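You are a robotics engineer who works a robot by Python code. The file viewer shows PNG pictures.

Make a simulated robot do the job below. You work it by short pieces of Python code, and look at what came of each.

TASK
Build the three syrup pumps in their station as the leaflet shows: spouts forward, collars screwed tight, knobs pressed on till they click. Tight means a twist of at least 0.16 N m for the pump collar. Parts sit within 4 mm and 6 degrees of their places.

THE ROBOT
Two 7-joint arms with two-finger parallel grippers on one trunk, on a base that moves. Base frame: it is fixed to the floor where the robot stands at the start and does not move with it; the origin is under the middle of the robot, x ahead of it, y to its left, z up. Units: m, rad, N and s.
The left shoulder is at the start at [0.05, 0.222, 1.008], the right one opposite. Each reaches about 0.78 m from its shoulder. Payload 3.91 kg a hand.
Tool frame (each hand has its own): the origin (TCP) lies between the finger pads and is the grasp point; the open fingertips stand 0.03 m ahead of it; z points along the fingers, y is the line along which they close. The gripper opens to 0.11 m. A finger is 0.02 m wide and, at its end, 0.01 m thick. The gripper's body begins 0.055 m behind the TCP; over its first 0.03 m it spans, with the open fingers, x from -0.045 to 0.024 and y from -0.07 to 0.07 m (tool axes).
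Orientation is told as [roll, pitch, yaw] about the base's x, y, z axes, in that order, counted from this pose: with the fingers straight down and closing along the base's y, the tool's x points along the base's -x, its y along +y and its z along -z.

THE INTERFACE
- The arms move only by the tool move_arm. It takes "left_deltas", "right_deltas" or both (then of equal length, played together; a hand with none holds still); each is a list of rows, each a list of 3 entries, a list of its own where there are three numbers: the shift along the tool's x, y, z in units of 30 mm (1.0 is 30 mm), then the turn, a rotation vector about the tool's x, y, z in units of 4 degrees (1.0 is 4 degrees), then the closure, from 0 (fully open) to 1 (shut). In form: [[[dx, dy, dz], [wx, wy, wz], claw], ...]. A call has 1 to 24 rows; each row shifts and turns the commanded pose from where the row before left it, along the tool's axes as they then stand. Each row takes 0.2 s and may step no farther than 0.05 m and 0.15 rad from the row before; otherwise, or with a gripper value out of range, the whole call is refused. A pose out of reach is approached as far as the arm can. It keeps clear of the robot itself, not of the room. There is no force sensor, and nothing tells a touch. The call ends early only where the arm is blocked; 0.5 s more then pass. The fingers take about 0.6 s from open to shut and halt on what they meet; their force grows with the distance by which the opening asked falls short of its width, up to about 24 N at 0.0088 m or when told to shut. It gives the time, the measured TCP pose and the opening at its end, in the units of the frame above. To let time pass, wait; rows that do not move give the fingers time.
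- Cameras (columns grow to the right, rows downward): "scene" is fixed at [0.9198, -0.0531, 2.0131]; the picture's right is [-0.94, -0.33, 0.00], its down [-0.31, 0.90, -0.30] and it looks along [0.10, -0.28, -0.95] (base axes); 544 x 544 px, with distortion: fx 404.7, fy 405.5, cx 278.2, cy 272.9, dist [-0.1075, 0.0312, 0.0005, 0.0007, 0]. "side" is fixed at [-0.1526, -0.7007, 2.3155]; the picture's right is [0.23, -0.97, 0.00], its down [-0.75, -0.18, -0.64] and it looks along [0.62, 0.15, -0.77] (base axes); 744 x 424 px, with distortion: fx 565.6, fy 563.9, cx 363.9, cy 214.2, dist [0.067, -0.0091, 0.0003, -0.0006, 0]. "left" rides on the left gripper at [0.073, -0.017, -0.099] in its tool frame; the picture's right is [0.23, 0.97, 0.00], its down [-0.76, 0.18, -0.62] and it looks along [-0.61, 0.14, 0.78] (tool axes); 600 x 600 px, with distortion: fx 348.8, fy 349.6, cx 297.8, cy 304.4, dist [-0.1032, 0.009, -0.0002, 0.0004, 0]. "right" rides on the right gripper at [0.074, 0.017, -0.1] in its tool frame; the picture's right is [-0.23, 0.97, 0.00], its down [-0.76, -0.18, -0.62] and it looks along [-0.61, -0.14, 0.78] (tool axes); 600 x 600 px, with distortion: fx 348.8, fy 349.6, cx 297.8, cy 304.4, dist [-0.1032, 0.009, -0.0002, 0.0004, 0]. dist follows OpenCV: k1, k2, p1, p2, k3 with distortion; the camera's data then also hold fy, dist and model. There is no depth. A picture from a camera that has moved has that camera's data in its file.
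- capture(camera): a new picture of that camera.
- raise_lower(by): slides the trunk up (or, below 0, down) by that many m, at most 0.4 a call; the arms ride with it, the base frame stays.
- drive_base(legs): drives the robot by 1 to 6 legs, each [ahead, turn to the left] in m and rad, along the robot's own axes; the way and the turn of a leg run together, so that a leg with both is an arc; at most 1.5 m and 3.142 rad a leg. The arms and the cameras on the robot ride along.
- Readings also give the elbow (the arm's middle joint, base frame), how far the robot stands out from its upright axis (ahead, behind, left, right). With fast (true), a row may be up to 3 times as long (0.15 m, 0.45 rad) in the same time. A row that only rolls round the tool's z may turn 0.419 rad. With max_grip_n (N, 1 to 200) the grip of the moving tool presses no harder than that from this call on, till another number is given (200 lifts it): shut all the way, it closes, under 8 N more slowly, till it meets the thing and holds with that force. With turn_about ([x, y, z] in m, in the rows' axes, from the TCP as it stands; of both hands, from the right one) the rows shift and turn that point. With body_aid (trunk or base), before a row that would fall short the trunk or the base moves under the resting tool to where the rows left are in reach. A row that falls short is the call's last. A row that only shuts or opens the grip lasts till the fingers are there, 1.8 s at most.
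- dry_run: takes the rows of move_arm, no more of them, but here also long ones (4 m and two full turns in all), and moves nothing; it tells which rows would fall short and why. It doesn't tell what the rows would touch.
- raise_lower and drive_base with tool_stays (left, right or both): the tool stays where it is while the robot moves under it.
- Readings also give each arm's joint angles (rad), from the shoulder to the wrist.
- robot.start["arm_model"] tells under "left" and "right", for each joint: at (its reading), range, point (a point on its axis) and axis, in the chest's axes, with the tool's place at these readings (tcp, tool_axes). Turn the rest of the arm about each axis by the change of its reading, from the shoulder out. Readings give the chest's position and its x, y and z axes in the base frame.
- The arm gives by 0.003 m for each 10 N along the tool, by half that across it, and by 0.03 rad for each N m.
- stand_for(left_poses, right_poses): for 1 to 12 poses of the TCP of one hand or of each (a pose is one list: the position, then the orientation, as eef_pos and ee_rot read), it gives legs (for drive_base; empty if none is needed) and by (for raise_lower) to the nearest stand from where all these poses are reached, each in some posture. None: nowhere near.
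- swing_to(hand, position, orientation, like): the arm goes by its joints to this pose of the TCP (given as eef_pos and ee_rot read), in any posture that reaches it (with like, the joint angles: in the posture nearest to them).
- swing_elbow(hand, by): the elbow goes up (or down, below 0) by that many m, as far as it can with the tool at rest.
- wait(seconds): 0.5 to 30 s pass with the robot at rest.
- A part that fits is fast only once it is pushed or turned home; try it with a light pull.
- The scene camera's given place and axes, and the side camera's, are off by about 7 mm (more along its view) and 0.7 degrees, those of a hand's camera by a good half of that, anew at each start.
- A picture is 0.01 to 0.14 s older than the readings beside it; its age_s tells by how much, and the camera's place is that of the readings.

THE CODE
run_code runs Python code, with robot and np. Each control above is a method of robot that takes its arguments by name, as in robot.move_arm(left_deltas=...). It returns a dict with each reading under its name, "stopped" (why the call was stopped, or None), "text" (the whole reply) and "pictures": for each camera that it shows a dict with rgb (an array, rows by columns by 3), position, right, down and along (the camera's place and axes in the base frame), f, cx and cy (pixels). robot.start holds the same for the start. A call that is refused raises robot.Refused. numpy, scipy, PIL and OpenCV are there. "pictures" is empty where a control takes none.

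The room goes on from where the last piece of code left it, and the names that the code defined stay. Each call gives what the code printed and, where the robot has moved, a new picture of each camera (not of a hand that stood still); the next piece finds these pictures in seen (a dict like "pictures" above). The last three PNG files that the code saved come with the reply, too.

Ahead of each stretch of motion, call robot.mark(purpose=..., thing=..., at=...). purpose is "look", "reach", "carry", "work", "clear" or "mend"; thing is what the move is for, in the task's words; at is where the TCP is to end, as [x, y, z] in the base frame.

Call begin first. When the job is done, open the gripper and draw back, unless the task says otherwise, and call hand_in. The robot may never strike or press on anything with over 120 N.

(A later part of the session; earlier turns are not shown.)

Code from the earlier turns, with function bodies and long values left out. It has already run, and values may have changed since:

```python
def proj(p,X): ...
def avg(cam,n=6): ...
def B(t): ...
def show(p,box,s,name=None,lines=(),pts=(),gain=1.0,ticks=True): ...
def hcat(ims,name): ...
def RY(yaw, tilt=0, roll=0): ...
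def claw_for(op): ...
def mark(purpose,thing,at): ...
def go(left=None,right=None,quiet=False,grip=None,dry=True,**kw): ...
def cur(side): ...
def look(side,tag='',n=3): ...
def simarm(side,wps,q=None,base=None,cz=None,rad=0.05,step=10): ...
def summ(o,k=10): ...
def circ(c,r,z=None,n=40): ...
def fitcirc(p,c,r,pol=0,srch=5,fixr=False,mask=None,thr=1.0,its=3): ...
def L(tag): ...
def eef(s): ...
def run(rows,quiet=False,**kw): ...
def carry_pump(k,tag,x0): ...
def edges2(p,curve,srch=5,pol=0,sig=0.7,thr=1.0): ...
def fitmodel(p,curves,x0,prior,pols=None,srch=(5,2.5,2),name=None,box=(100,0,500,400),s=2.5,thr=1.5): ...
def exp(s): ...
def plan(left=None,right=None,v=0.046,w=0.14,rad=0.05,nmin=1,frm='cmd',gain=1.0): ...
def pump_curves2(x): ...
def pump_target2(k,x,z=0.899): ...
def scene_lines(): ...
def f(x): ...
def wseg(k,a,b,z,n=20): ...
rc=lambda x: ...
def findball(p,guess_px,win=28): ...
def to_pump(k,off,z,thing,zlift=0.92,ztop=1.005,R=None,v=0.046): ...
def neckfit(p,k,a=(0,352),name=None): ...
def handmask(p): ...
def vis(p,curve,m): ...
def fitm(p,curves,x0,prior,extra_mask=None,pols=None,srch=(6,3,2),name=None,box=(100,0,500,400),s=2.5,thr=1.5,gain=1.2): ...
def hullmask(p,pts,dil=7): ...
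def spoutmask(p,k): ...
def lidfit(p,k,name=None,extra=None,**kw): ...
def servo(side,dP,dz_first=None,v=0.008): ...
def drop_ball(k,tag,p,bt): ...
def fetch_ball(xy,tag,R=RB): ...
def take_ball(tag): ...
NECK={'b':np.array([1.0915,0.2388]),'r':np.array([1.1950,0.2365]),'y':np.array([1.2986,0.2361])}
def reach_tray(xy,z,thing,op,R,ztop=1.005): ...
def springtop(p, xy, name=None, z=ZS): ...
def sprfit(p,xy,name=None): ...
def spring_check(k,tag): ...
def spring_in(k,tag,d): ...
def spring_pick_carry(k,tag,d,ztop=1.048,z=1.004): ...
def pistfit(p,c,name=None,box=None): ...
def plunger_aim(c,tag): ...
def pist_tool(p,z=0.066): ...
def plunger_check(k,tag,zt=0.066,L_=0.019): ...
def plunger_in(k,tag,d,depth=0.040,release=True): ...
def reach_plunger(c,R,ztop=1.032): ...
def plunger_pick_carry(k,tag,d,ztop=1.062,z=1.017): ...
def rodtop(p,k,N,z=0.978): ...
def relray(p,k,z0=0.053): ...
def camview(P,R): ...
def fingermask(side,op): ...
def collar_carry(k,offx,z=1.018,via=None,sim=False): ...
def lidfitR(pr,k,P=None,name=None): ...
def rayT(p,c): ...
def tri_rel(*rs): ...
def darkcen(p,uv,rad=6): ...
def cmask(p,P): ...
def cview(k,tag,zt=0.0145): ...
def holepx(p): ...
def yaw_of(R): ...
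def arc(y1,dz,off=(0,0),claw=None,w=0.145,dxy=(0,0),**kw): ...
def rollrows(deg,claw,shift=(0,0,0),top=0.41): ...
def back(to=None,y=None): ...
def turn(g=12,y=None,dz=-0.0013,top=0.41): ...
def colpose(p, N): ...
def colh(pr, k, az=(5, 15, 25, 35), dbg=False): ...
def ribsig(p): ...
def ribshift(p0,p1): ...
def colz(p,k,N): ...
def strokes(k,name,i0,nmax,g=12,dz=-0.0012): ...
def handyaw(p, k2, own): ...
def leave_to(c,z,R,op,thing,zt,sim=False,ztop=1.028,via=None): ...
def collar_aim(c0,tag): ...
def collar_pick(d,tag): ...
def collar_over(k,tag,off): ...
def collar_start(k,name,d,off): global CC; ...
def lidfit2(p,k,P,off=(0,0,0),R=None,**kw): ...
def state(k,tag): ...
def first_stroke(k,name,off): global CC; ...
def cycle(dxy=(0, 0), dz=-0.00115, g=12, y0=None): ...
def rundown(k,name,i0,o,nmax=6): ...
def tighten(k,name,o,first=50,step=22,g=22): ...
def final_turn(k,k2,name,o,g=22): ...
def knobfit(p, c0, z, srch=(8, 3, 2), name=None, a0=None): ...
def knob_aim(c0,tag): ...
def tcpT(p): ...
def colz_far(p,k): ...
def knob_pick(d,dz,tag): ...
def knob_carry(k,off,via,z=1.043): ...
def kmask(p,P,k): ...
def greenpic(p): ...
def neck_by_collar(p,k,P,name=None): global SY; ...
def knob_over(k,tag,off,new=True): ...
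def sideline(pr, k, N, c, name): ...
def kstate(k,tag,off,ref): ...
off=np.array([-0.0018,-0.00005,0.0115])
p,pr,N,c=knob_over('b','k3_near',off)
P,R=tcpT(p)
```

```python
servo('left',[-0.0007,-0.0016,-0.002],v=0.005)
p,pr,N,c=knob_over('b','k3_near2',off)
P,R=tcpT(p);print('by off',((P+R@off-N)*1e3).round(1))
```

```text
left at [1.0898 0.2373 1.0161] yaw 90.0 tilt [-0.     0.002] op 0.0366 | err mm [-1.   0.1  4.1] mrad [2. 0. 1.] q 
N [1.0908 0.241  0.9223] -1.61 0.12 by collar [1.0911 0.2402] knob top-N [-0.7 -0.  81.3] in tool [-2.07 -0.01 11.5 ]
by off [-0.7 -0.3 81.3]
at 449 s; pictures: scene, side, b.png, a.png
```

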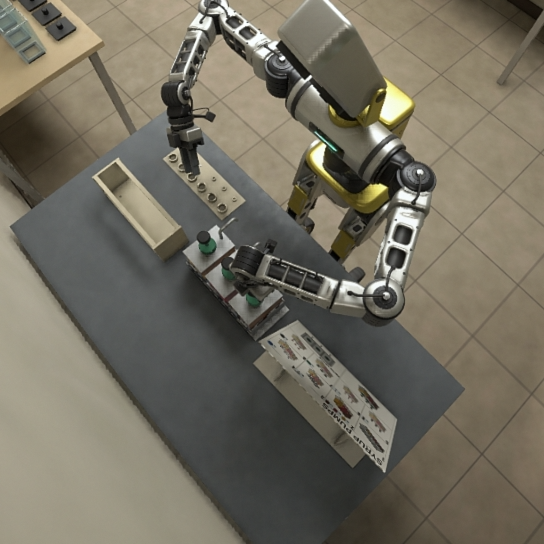

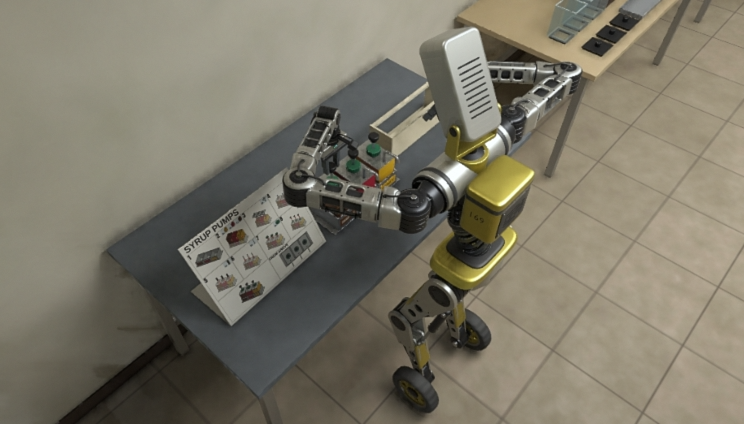

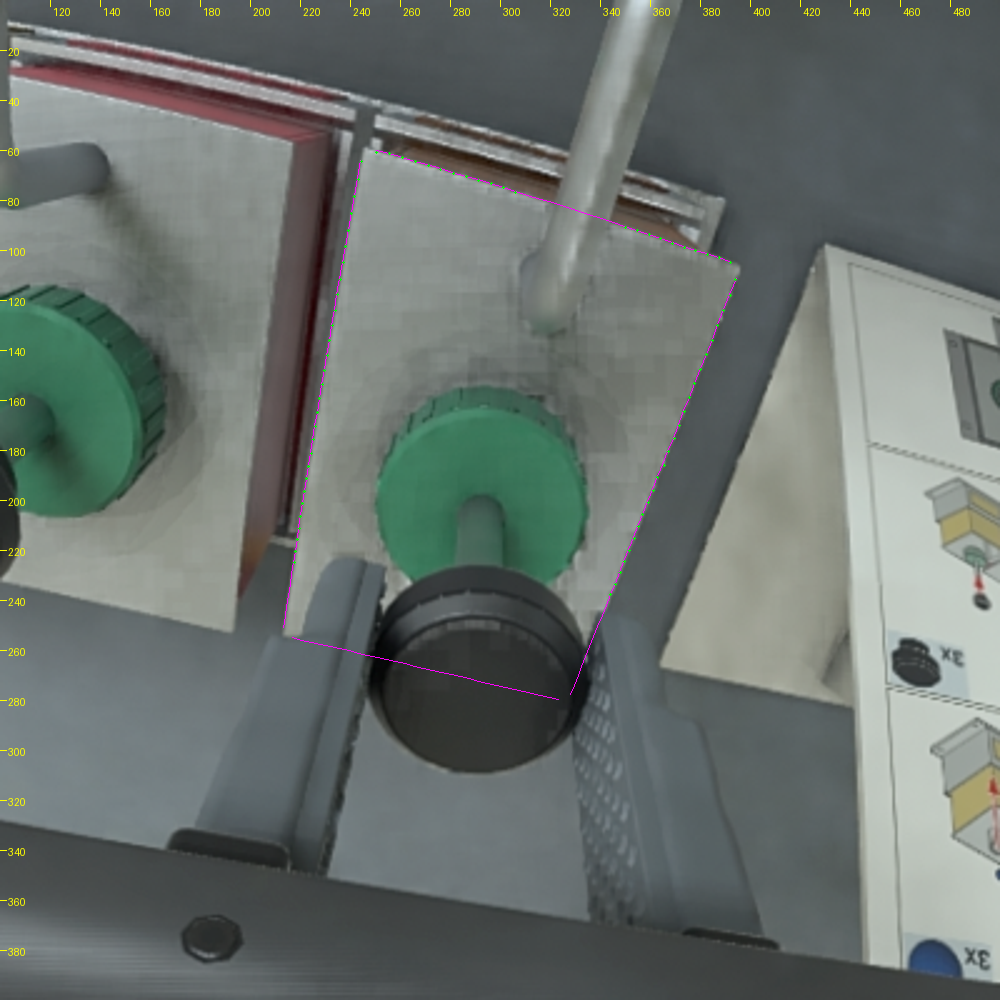

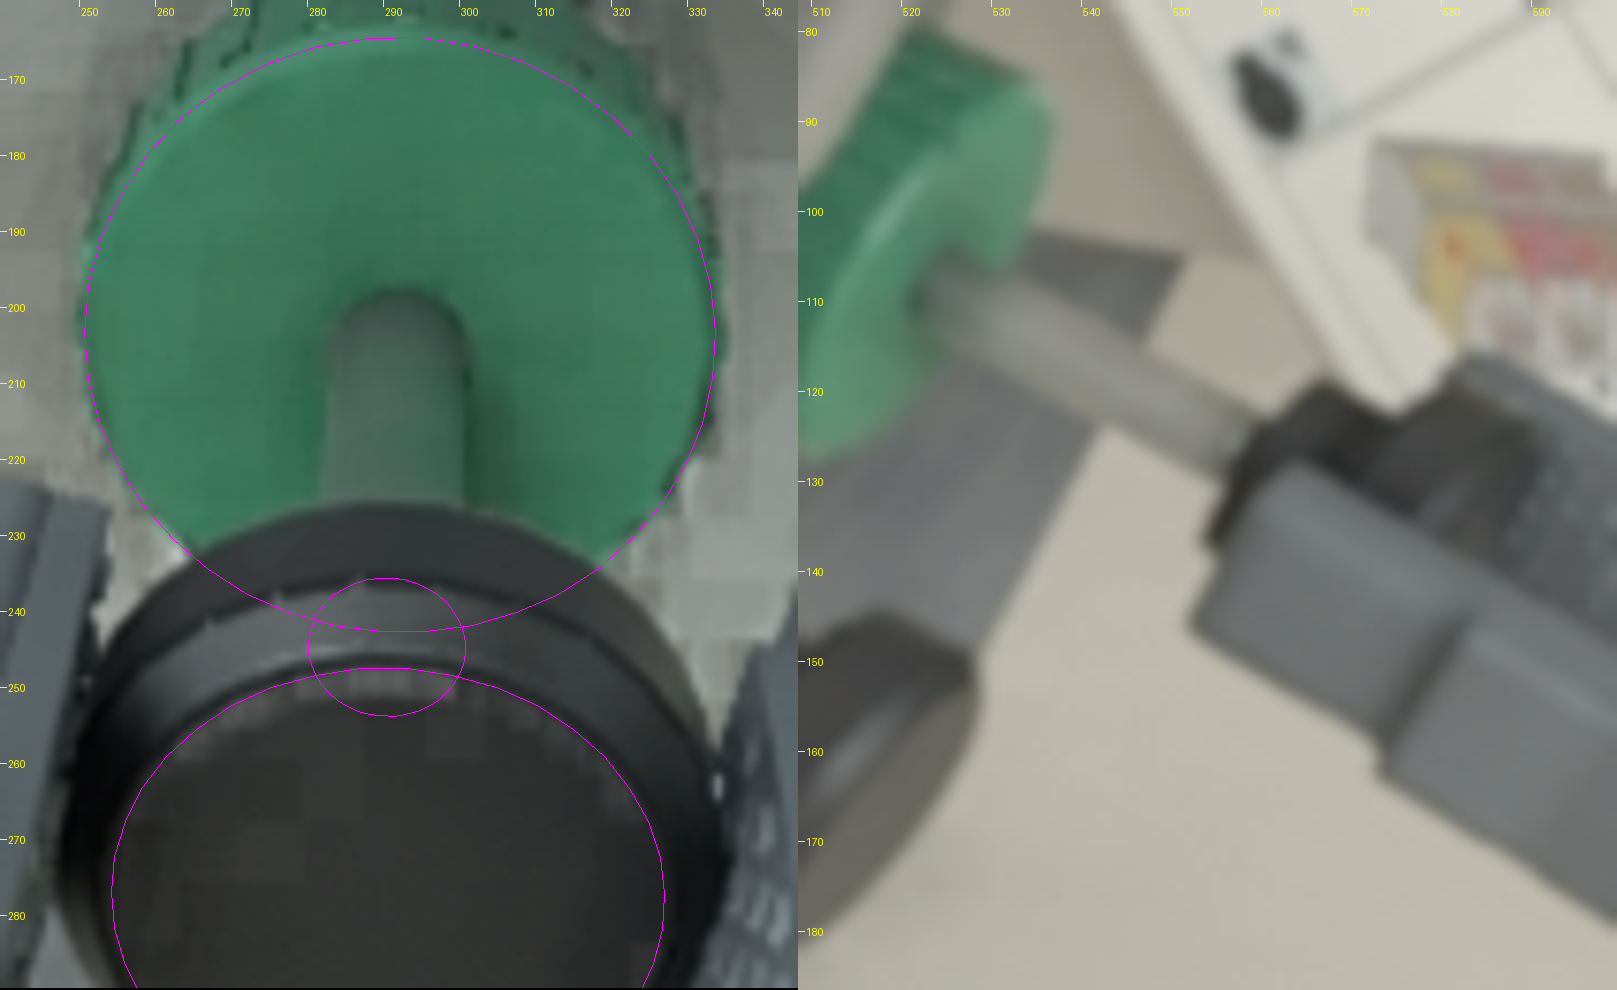

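```python
P,R=tcpT(p); ref=((P-N)[2],exp('left')[0][2])
mark('work','knob',[1.090,0.238,1.002])
r=servo('left',[0.0003,0.0,-0.026],dz_first=-0.0015,v=0.007)
tz,give=kstate('b','k3_press',off,ref)
```

```text
left at [1.0906 0.2364 1.0014] yaw 90.2 tilt [0.002 0.013] op 0.0366 | err mm [-0.4 -0.8 15.4] mrad [13. -2.  3.] q 
== k3_press: TCP-N [ 0.2 -2.1 78.7] knob top 67.2 give 11.9 mm; knob in tool [-0.89 -0.19 11.49] r 15.70 -1.57 0.12
at 450 s; pictures: scene, left, side, a.png
```

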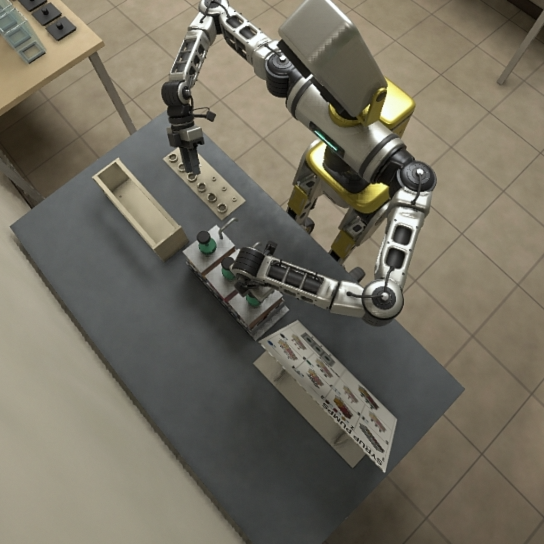

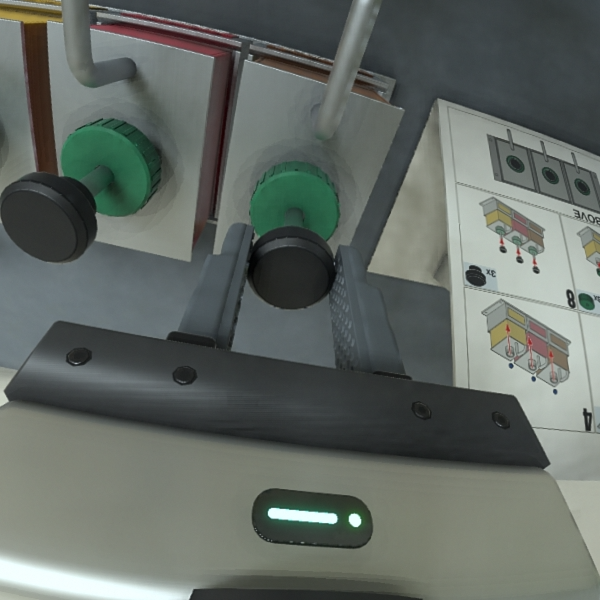

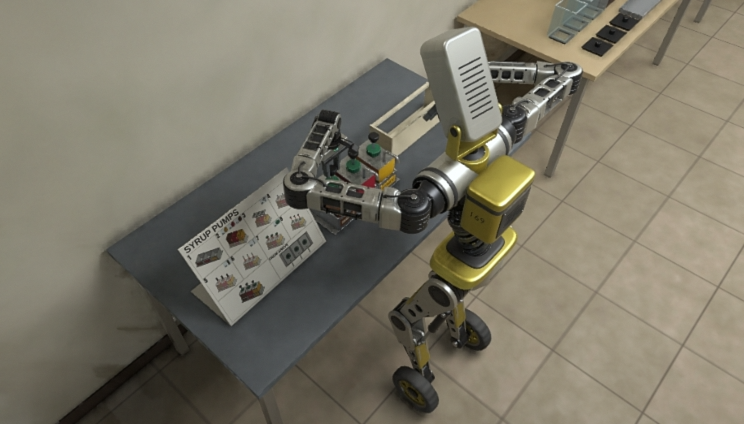

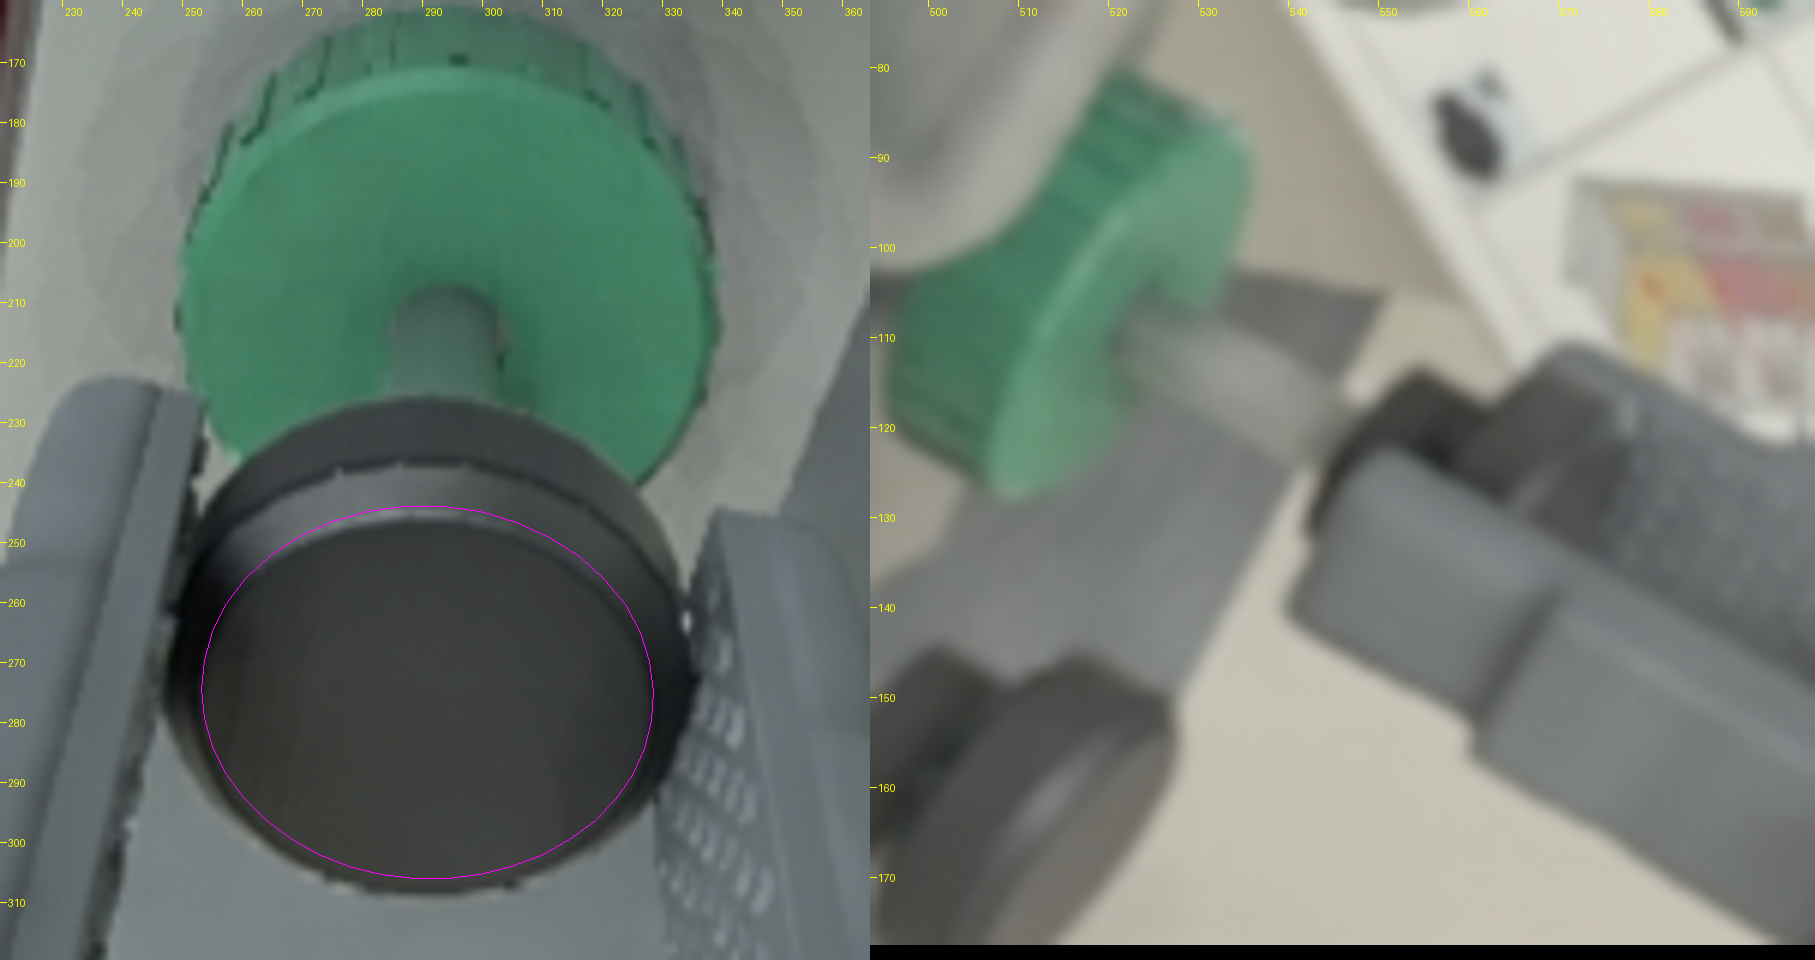

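```python
mark('work','knob',[1.090,0.238,1.025])
r=servo('left',[0,0,0.034],v=0.014)
tz,give=kstate('b','k3_pull',off,ref)
```

```text
left at [1.092  0.2372 1.0239] yaw 90.0 tilt [-0.002  0.003] op 0.0366 | err mm [0.9 0.  3.9] mrad [3. 2. 1.] q 
== k3_pull: TCP-N [  1.1  -2.2 101.4] knob top 89.9 give 0.7 mm; knob in tool [-2.5  -0.01 11.5 ] r 15.42 -1.57 0.11
at 451 s; pictures: scene, left, side, a.png
```

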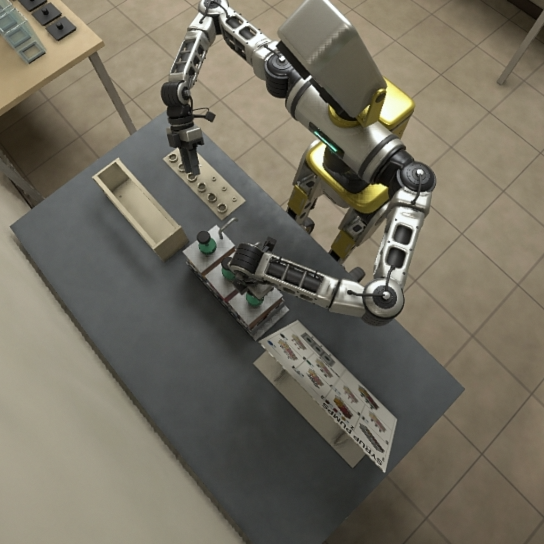

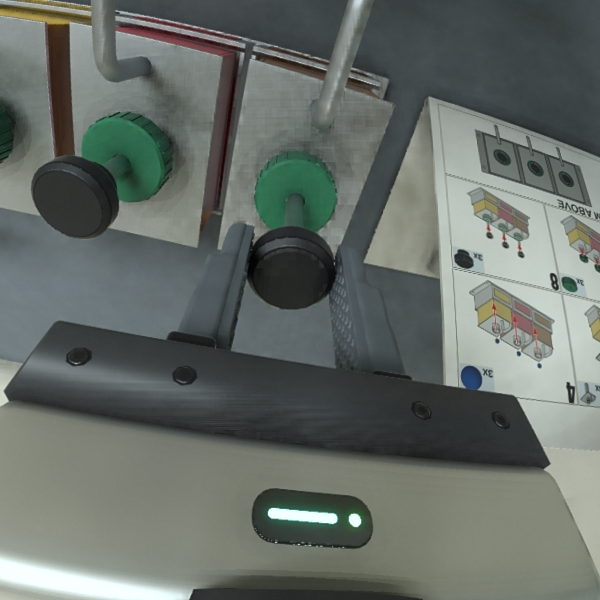

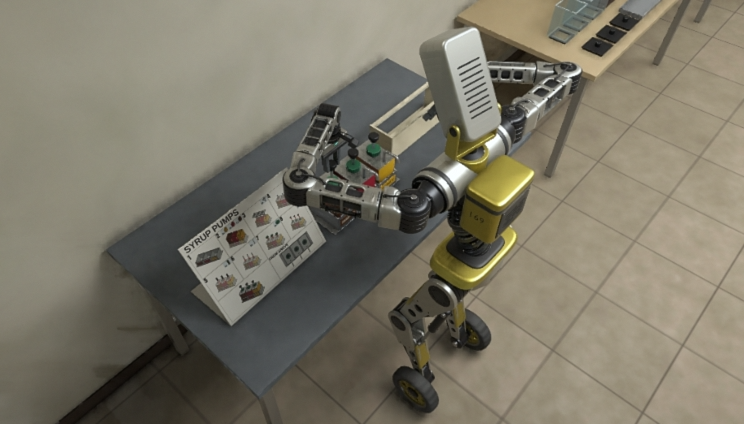

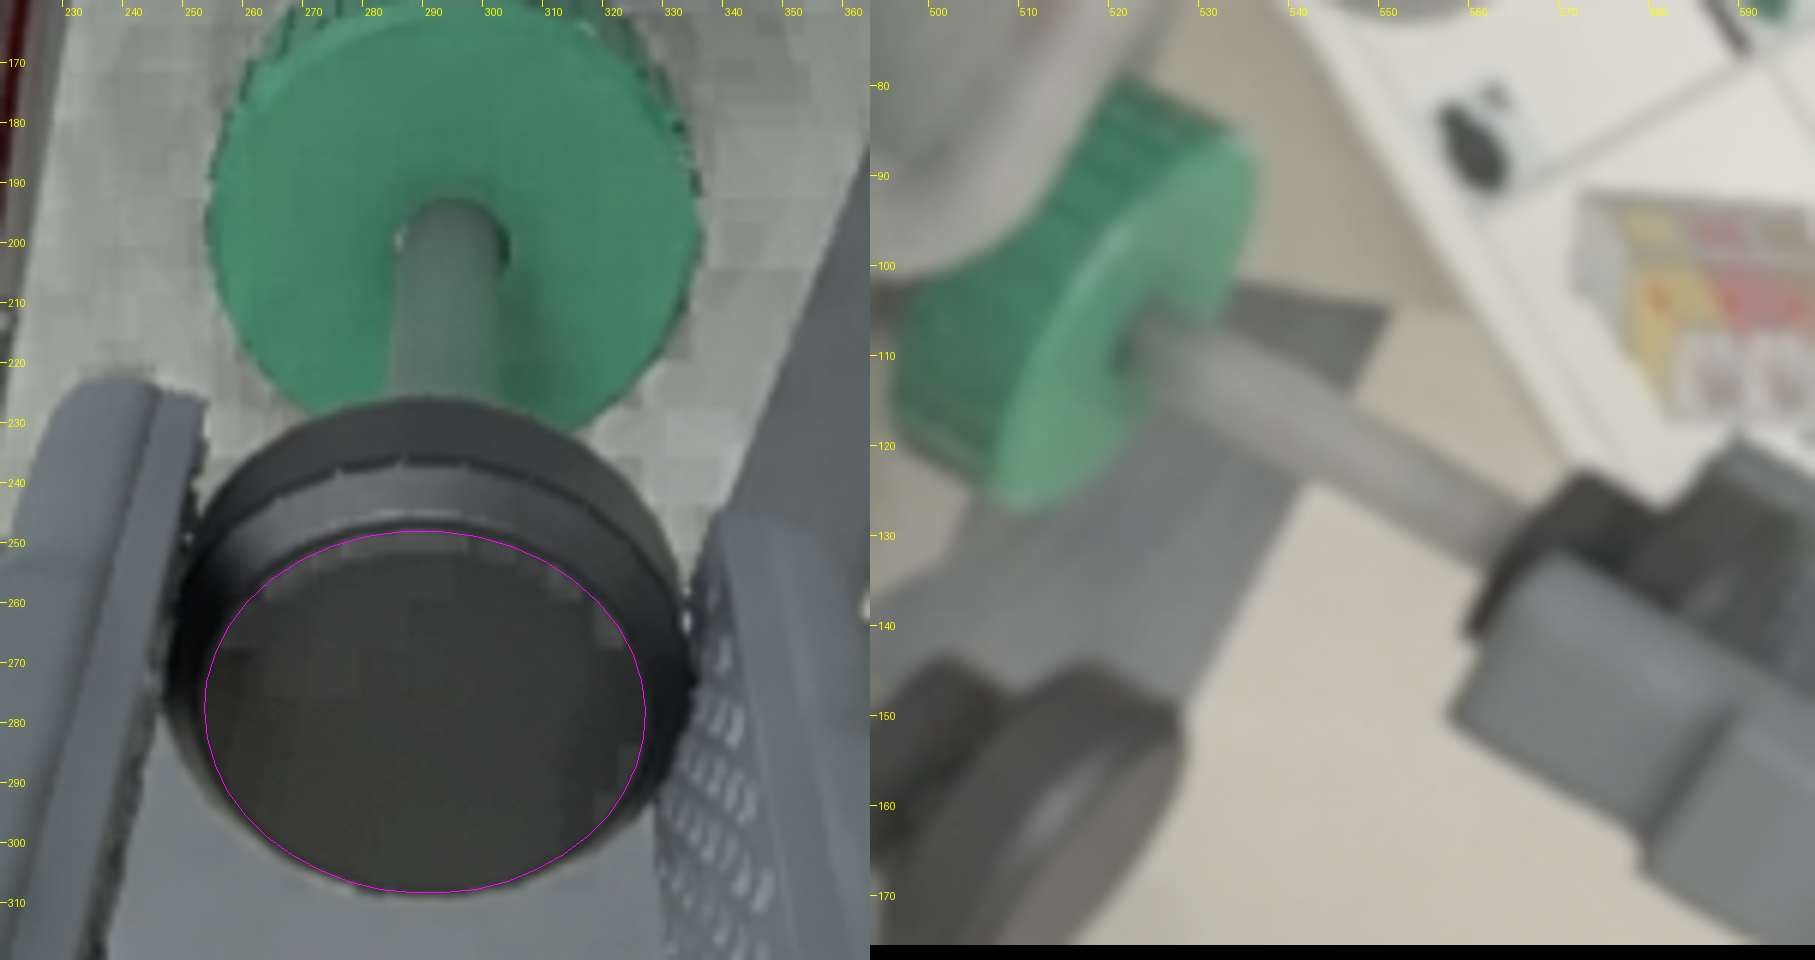

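```python
r=servo('left',[-0.0003,0,-0.022],v=0.014)
tz,give=kstate('b','k3_back',off,ref)
summ(simarm('left',[([1.091,0.237,1.05],None),([1.04,0.14,1.085],RY(85)),([0.96,0.085,1.07],RY(75))],step=10,rad=0.05),3)
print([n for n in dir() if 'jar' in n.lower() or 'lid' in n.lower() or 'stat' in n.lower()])
```

```text
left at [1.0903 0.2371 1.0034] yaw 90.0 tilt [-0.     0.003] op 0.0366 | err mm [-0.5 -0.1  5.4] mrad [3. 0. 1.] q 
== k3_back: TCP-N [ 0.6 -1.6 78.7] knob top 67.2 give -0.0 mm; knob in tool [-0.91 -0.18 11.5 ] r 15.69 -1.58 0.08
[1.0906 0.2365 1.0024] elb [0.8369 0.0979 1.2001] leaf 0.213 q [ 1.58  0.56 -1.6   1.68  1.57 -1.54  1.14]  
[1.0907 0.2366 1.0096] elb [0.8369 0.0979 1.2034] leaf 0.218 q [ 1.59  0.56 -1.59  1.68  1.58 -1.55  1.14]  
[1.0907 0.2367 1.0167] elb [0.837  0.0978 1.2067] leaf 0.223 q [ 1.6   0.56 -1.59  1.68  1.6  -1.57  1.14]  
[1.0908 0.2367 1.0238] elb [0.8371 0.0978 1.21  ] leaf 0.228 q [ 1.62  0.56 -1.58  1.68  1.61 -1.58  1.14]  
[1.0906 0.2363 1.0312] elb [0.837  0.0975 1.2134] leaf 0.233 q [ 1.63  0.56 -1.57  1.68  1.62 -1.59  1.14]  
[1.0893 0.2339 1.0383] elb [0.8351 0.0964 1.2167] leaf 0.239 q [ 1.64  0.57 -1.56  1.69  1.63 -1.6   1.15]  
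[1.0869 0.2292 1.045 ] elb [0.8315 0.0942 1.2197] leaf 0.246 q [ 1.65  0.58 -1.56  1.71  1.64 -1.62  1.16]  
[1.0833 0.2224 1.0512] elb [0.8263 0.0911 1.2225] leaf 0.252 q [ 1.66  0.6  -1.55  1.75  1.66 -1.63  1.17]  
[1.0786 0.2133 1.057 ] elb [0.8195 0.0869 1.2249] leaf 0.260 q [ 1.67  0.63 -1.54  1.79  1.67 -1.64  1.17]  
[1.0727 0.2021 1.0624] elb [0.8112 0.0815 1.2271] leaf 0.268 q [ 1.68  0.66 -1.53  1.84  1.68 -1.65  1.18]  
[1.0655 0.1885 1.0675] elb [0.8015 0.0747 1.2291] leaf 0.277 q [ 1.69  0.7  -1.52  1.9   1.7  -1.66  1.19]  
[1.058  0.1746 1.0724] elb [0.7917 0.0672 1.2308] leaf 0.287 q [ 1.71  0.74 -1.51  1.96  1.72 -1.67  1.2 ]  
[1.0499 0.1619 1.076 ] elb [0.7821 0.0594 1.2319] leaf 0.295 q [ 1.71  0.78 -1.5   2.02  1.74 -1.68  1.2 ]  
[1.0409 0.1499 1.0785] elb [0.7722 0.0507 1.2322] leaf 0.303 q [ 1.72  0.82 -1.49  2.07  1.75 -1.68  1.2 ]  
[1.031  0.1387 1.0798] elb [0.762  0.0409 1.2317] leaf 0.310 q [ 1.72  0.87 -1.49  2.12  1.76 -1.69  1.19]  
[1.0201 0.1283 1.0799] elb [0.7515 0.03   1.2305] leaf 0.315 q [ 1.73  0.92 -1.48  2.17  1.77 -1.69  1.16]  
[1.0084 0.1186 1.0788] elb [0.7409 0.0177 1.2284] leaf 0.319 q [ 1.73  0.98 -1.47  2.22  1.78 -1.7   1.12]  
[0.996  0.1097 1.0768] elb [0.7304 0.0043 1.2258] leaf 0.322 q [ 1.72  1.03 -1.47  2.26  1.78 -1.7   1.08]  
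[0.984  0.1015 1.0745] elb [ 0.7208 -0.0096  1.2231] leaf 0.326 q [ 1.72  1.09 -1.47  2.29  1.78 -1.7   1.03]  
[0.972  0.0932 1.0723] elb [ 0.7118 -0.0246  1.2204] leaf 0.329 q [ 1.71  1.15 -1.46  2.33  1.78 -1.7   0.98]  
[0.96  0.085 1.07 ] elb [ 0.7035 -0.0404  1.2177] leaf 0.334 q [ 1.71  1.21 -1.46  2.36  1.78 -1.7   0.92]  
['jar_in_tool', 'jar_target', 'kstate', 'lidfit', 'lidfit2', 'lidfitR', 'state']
at 452 s; pictures: scene, left, side, a.png
```

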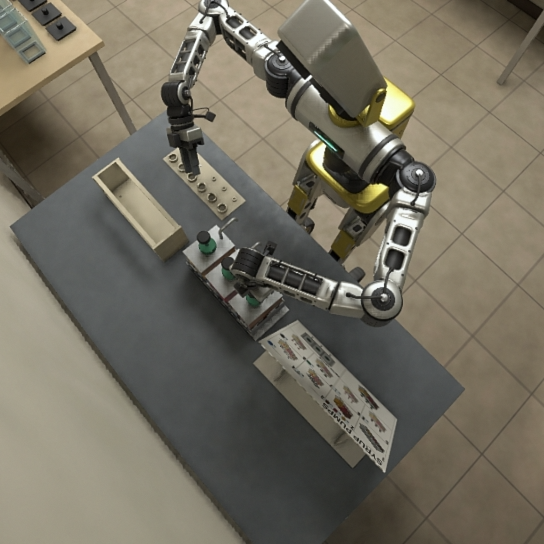

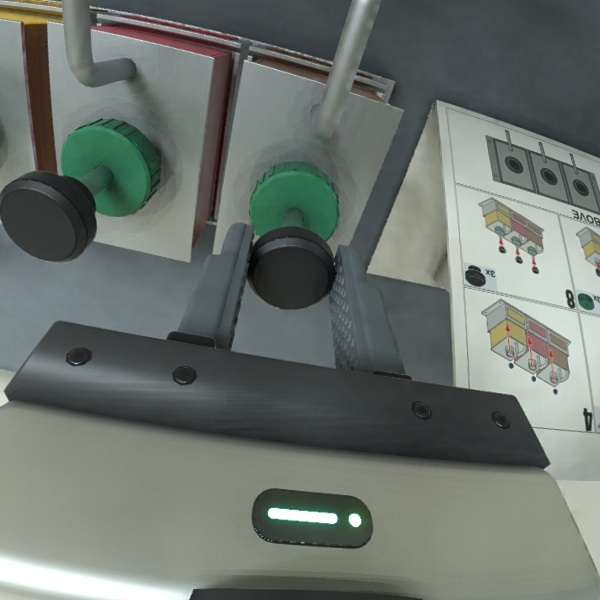

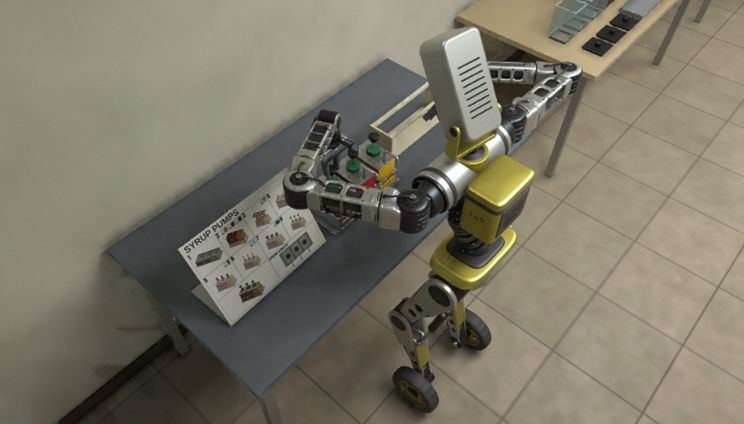

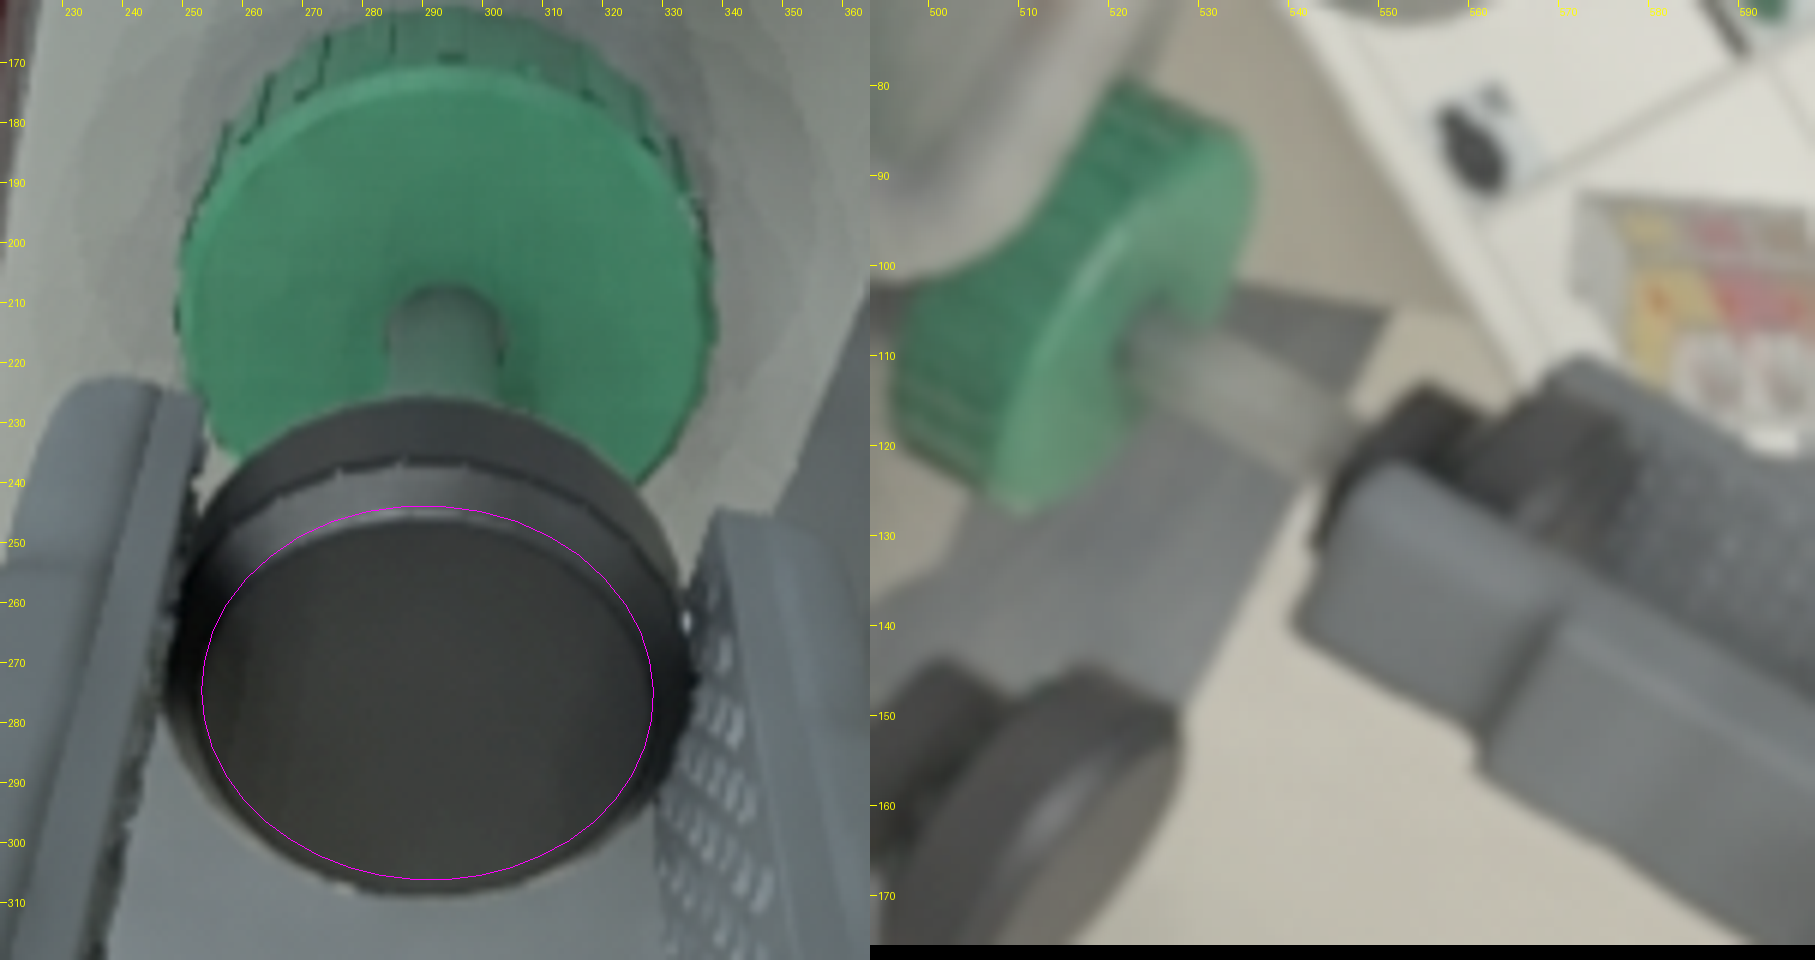

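```python
mark('clear','knob',[0.96,0.085,1.07])
run({'left_deltas':[[[0,0,0],[0,0,0],claw_for(0.058)]],'right_deltas':[[[0,0,0],[0,0,0],0.0]]},True)
P,_=exp('left')
go(left=[([P[0],P[1],1.05],None,claw_for(0.06)),([1.04,0.14,1.08],RY(85),0.0),([0.96,0.085,1.07],RY(75),0.0)],rad=[0.02,0.06])
pl=look('left','final_L',6);prr=look('right','final_R',6)
ps=avg('scene',8);pd=avg('side',8)
u=proj(ps,B([1.195,0.21,0.92]))[0].round().astype(int);a=show(ps,(u[0]-80,u[1]-80,u[0]+80,u[1]+80),6,gain=1.3)
u=proj(pd,B([1.195,0.21,0.90]))[0].round().astype(int);b=show(pd,(u[0]-65,u[1]-60,u[0]+65,u[1]+60),8,gain=1.4)
hcat([a,b],'a.png')
show(prr,(250,0,600,330),3,'b.png',gain=1.2)
```

```text
left at [1.0899 0.2372 1.0009] yaw 90.0 tilt [-0.     0.003] op 0.0577 | err mm [-0.8  0.   2.9] mrad [3. 0. 1.] q 
right at [1.4776 0.1269 1.0368] yaw 86.0 tilt [-0.5224  0.3518] op 0.11 | err mm [-0.4  1.9  1.8] mrad [1. 1. 1.] q 
left at [0.9611 0.0856 1.0715] yaw 75.5 tilt [-0.0043  0.0032] op 0.1099 | err mm [1.1 0.6 1.5] mrad [3. 4. 8.] q [1.742, 1.213, -1.485, 2.361, 1.785, -1.702, 0.93]
at 455 s; pictures: scene, right, left, side, a.png, b.png
```

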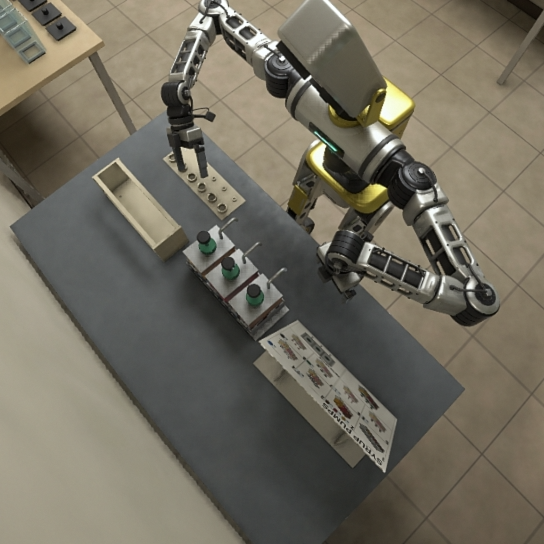

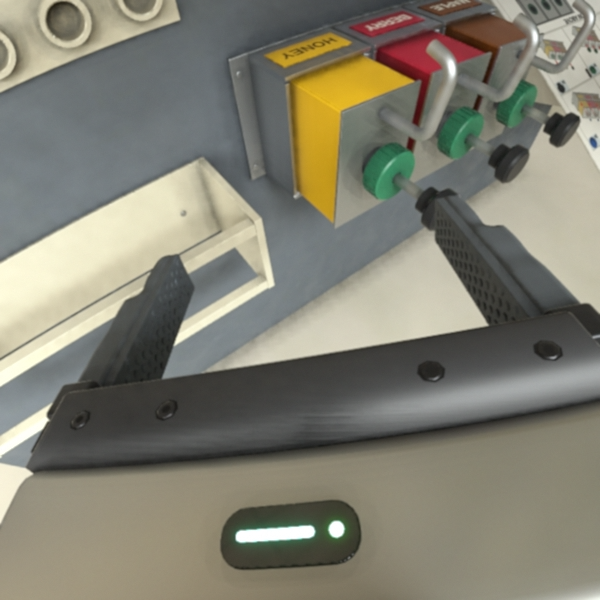

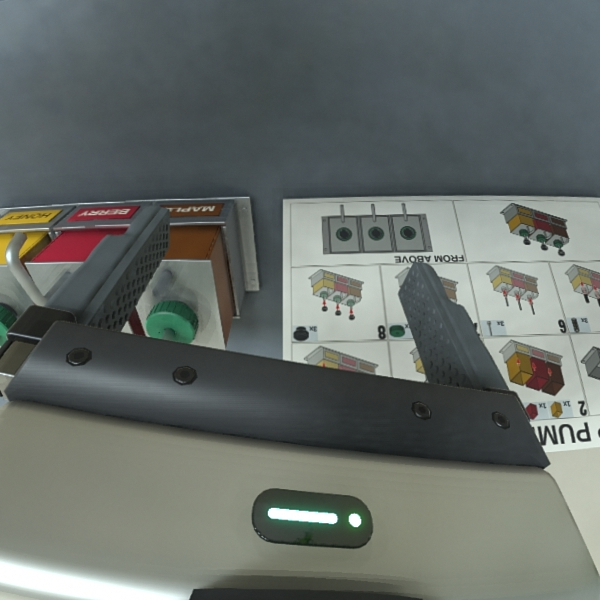

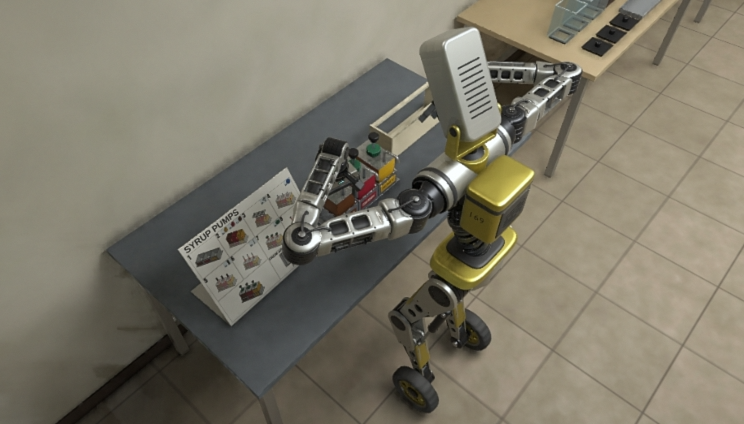

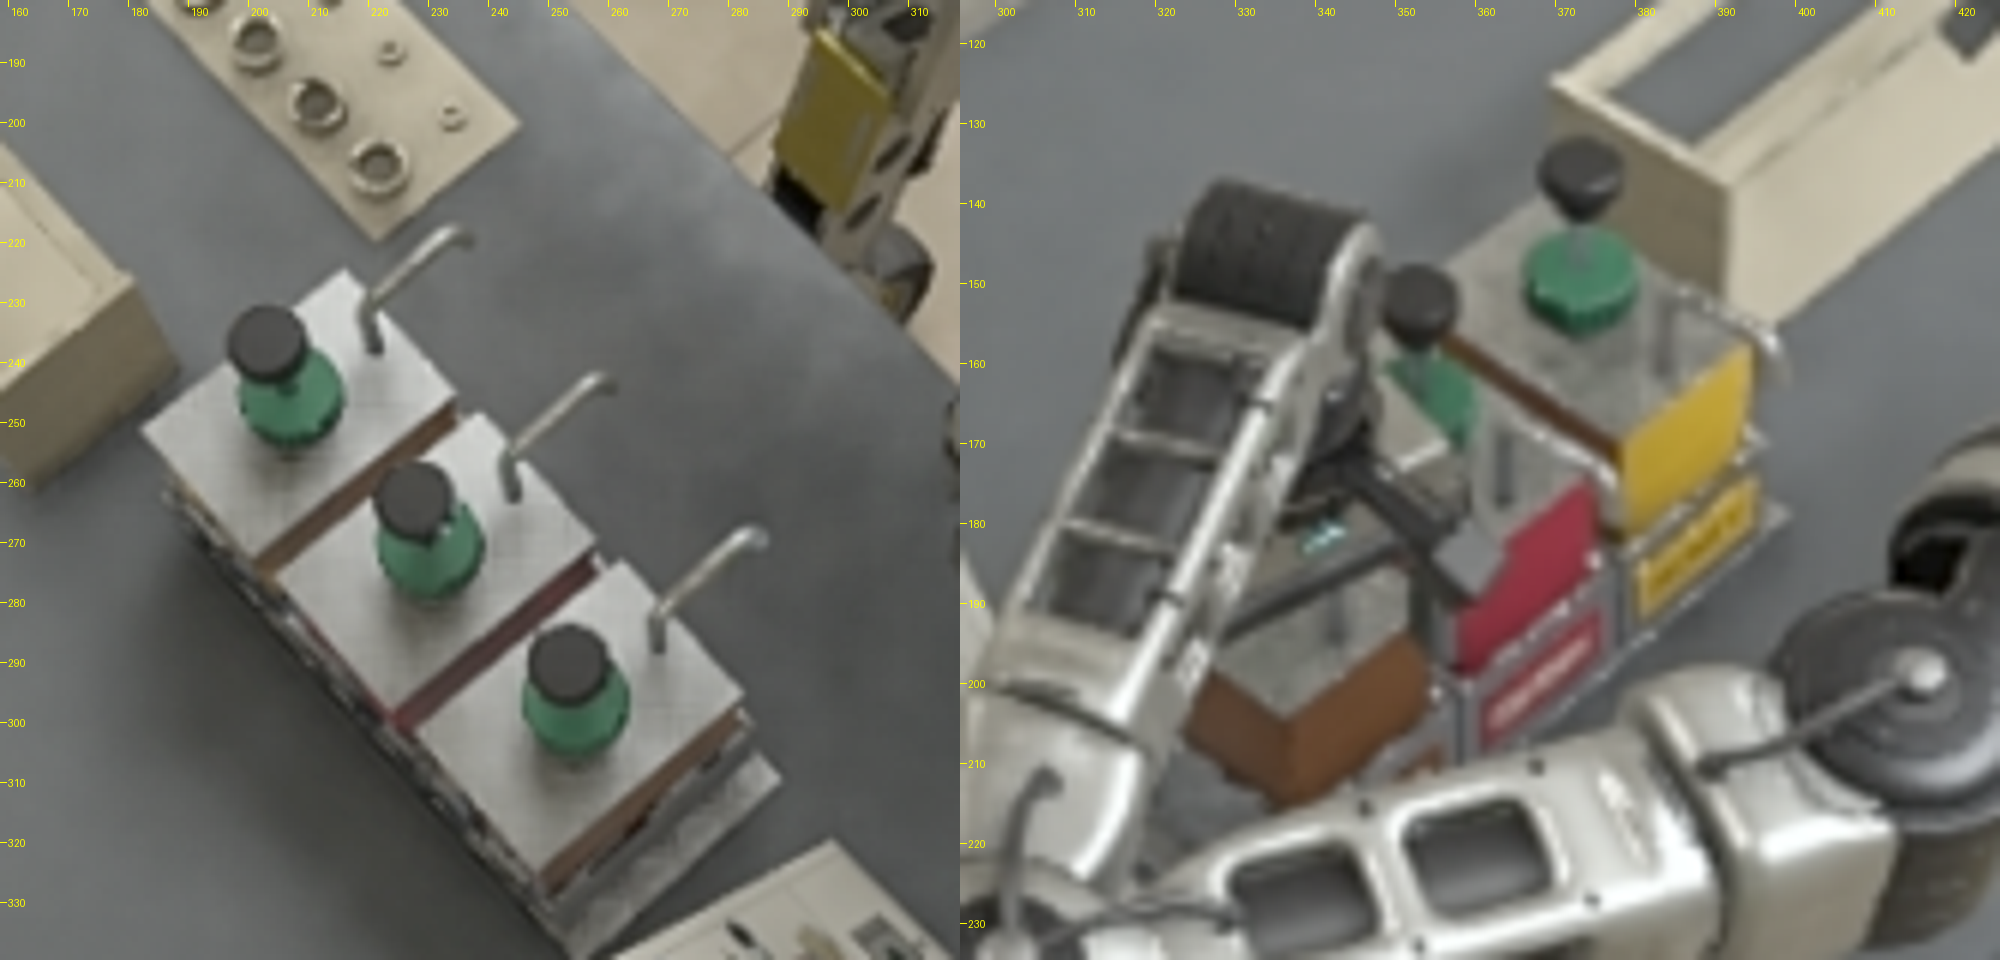

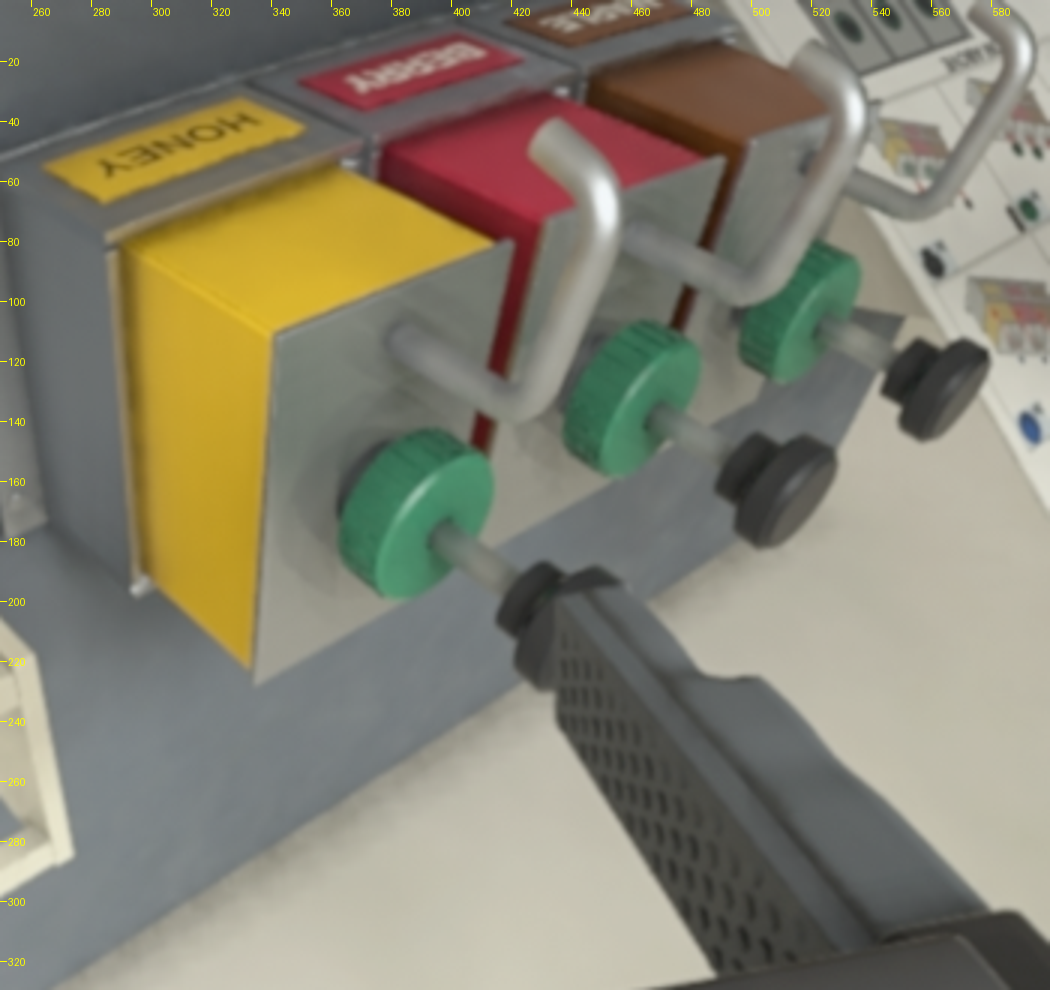

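```python
from PIL import Image
s0=robot.start['pictures']['scene']['rgb'];s1=np.clip(ps['rgb'],0,255).astype(np.uint8)
Image.fromarray(np.hstack([s0,s1])).resize((2000,1000),Image.LANCZOS).save('a.png')
# knob heights: the neighbour knob as seen from the same relative place
for tag,k,kn in (('k2_back','r','y'),('k3_back','b','r')):
    p=L(tag);P,R=tcpT(p);N,yw,er,cxy=neck_by_collar(p,k,P)
    c,r_,e,n=fitcirc(p,[N[0]+0.104,N[1],N[2]+0.0675],0.0153,pol=-1,srch=4)
    print(kn,'knob top at assumed 67.5 mm: r %.2f'%(r_*1e3),'xy from this neck',((c-N)*1e3).round(1),e,n)
ls=[]
for k in 'yrb':
    ls+= [circ(np.array([*NECK[k],0.9905]),0.0153),circ(np.array([*NECK[k],0.929]),0.0245)]
show(prr,(340,60,600,260),5,'b.png',lines=ls,gain=1.3)
```

```text
y knob top at assumed 67.5 mm: r 15.30 xy from this neck [104.2  -1.1  67.5] 0.04372916933691705 33
r knob top at assumed 67.5 mm: r 15.27 xy from this neck [104.6  -1.8  67.5] 0.05983668993732056 36
at 455 s; pictures: a.png, b.png
```

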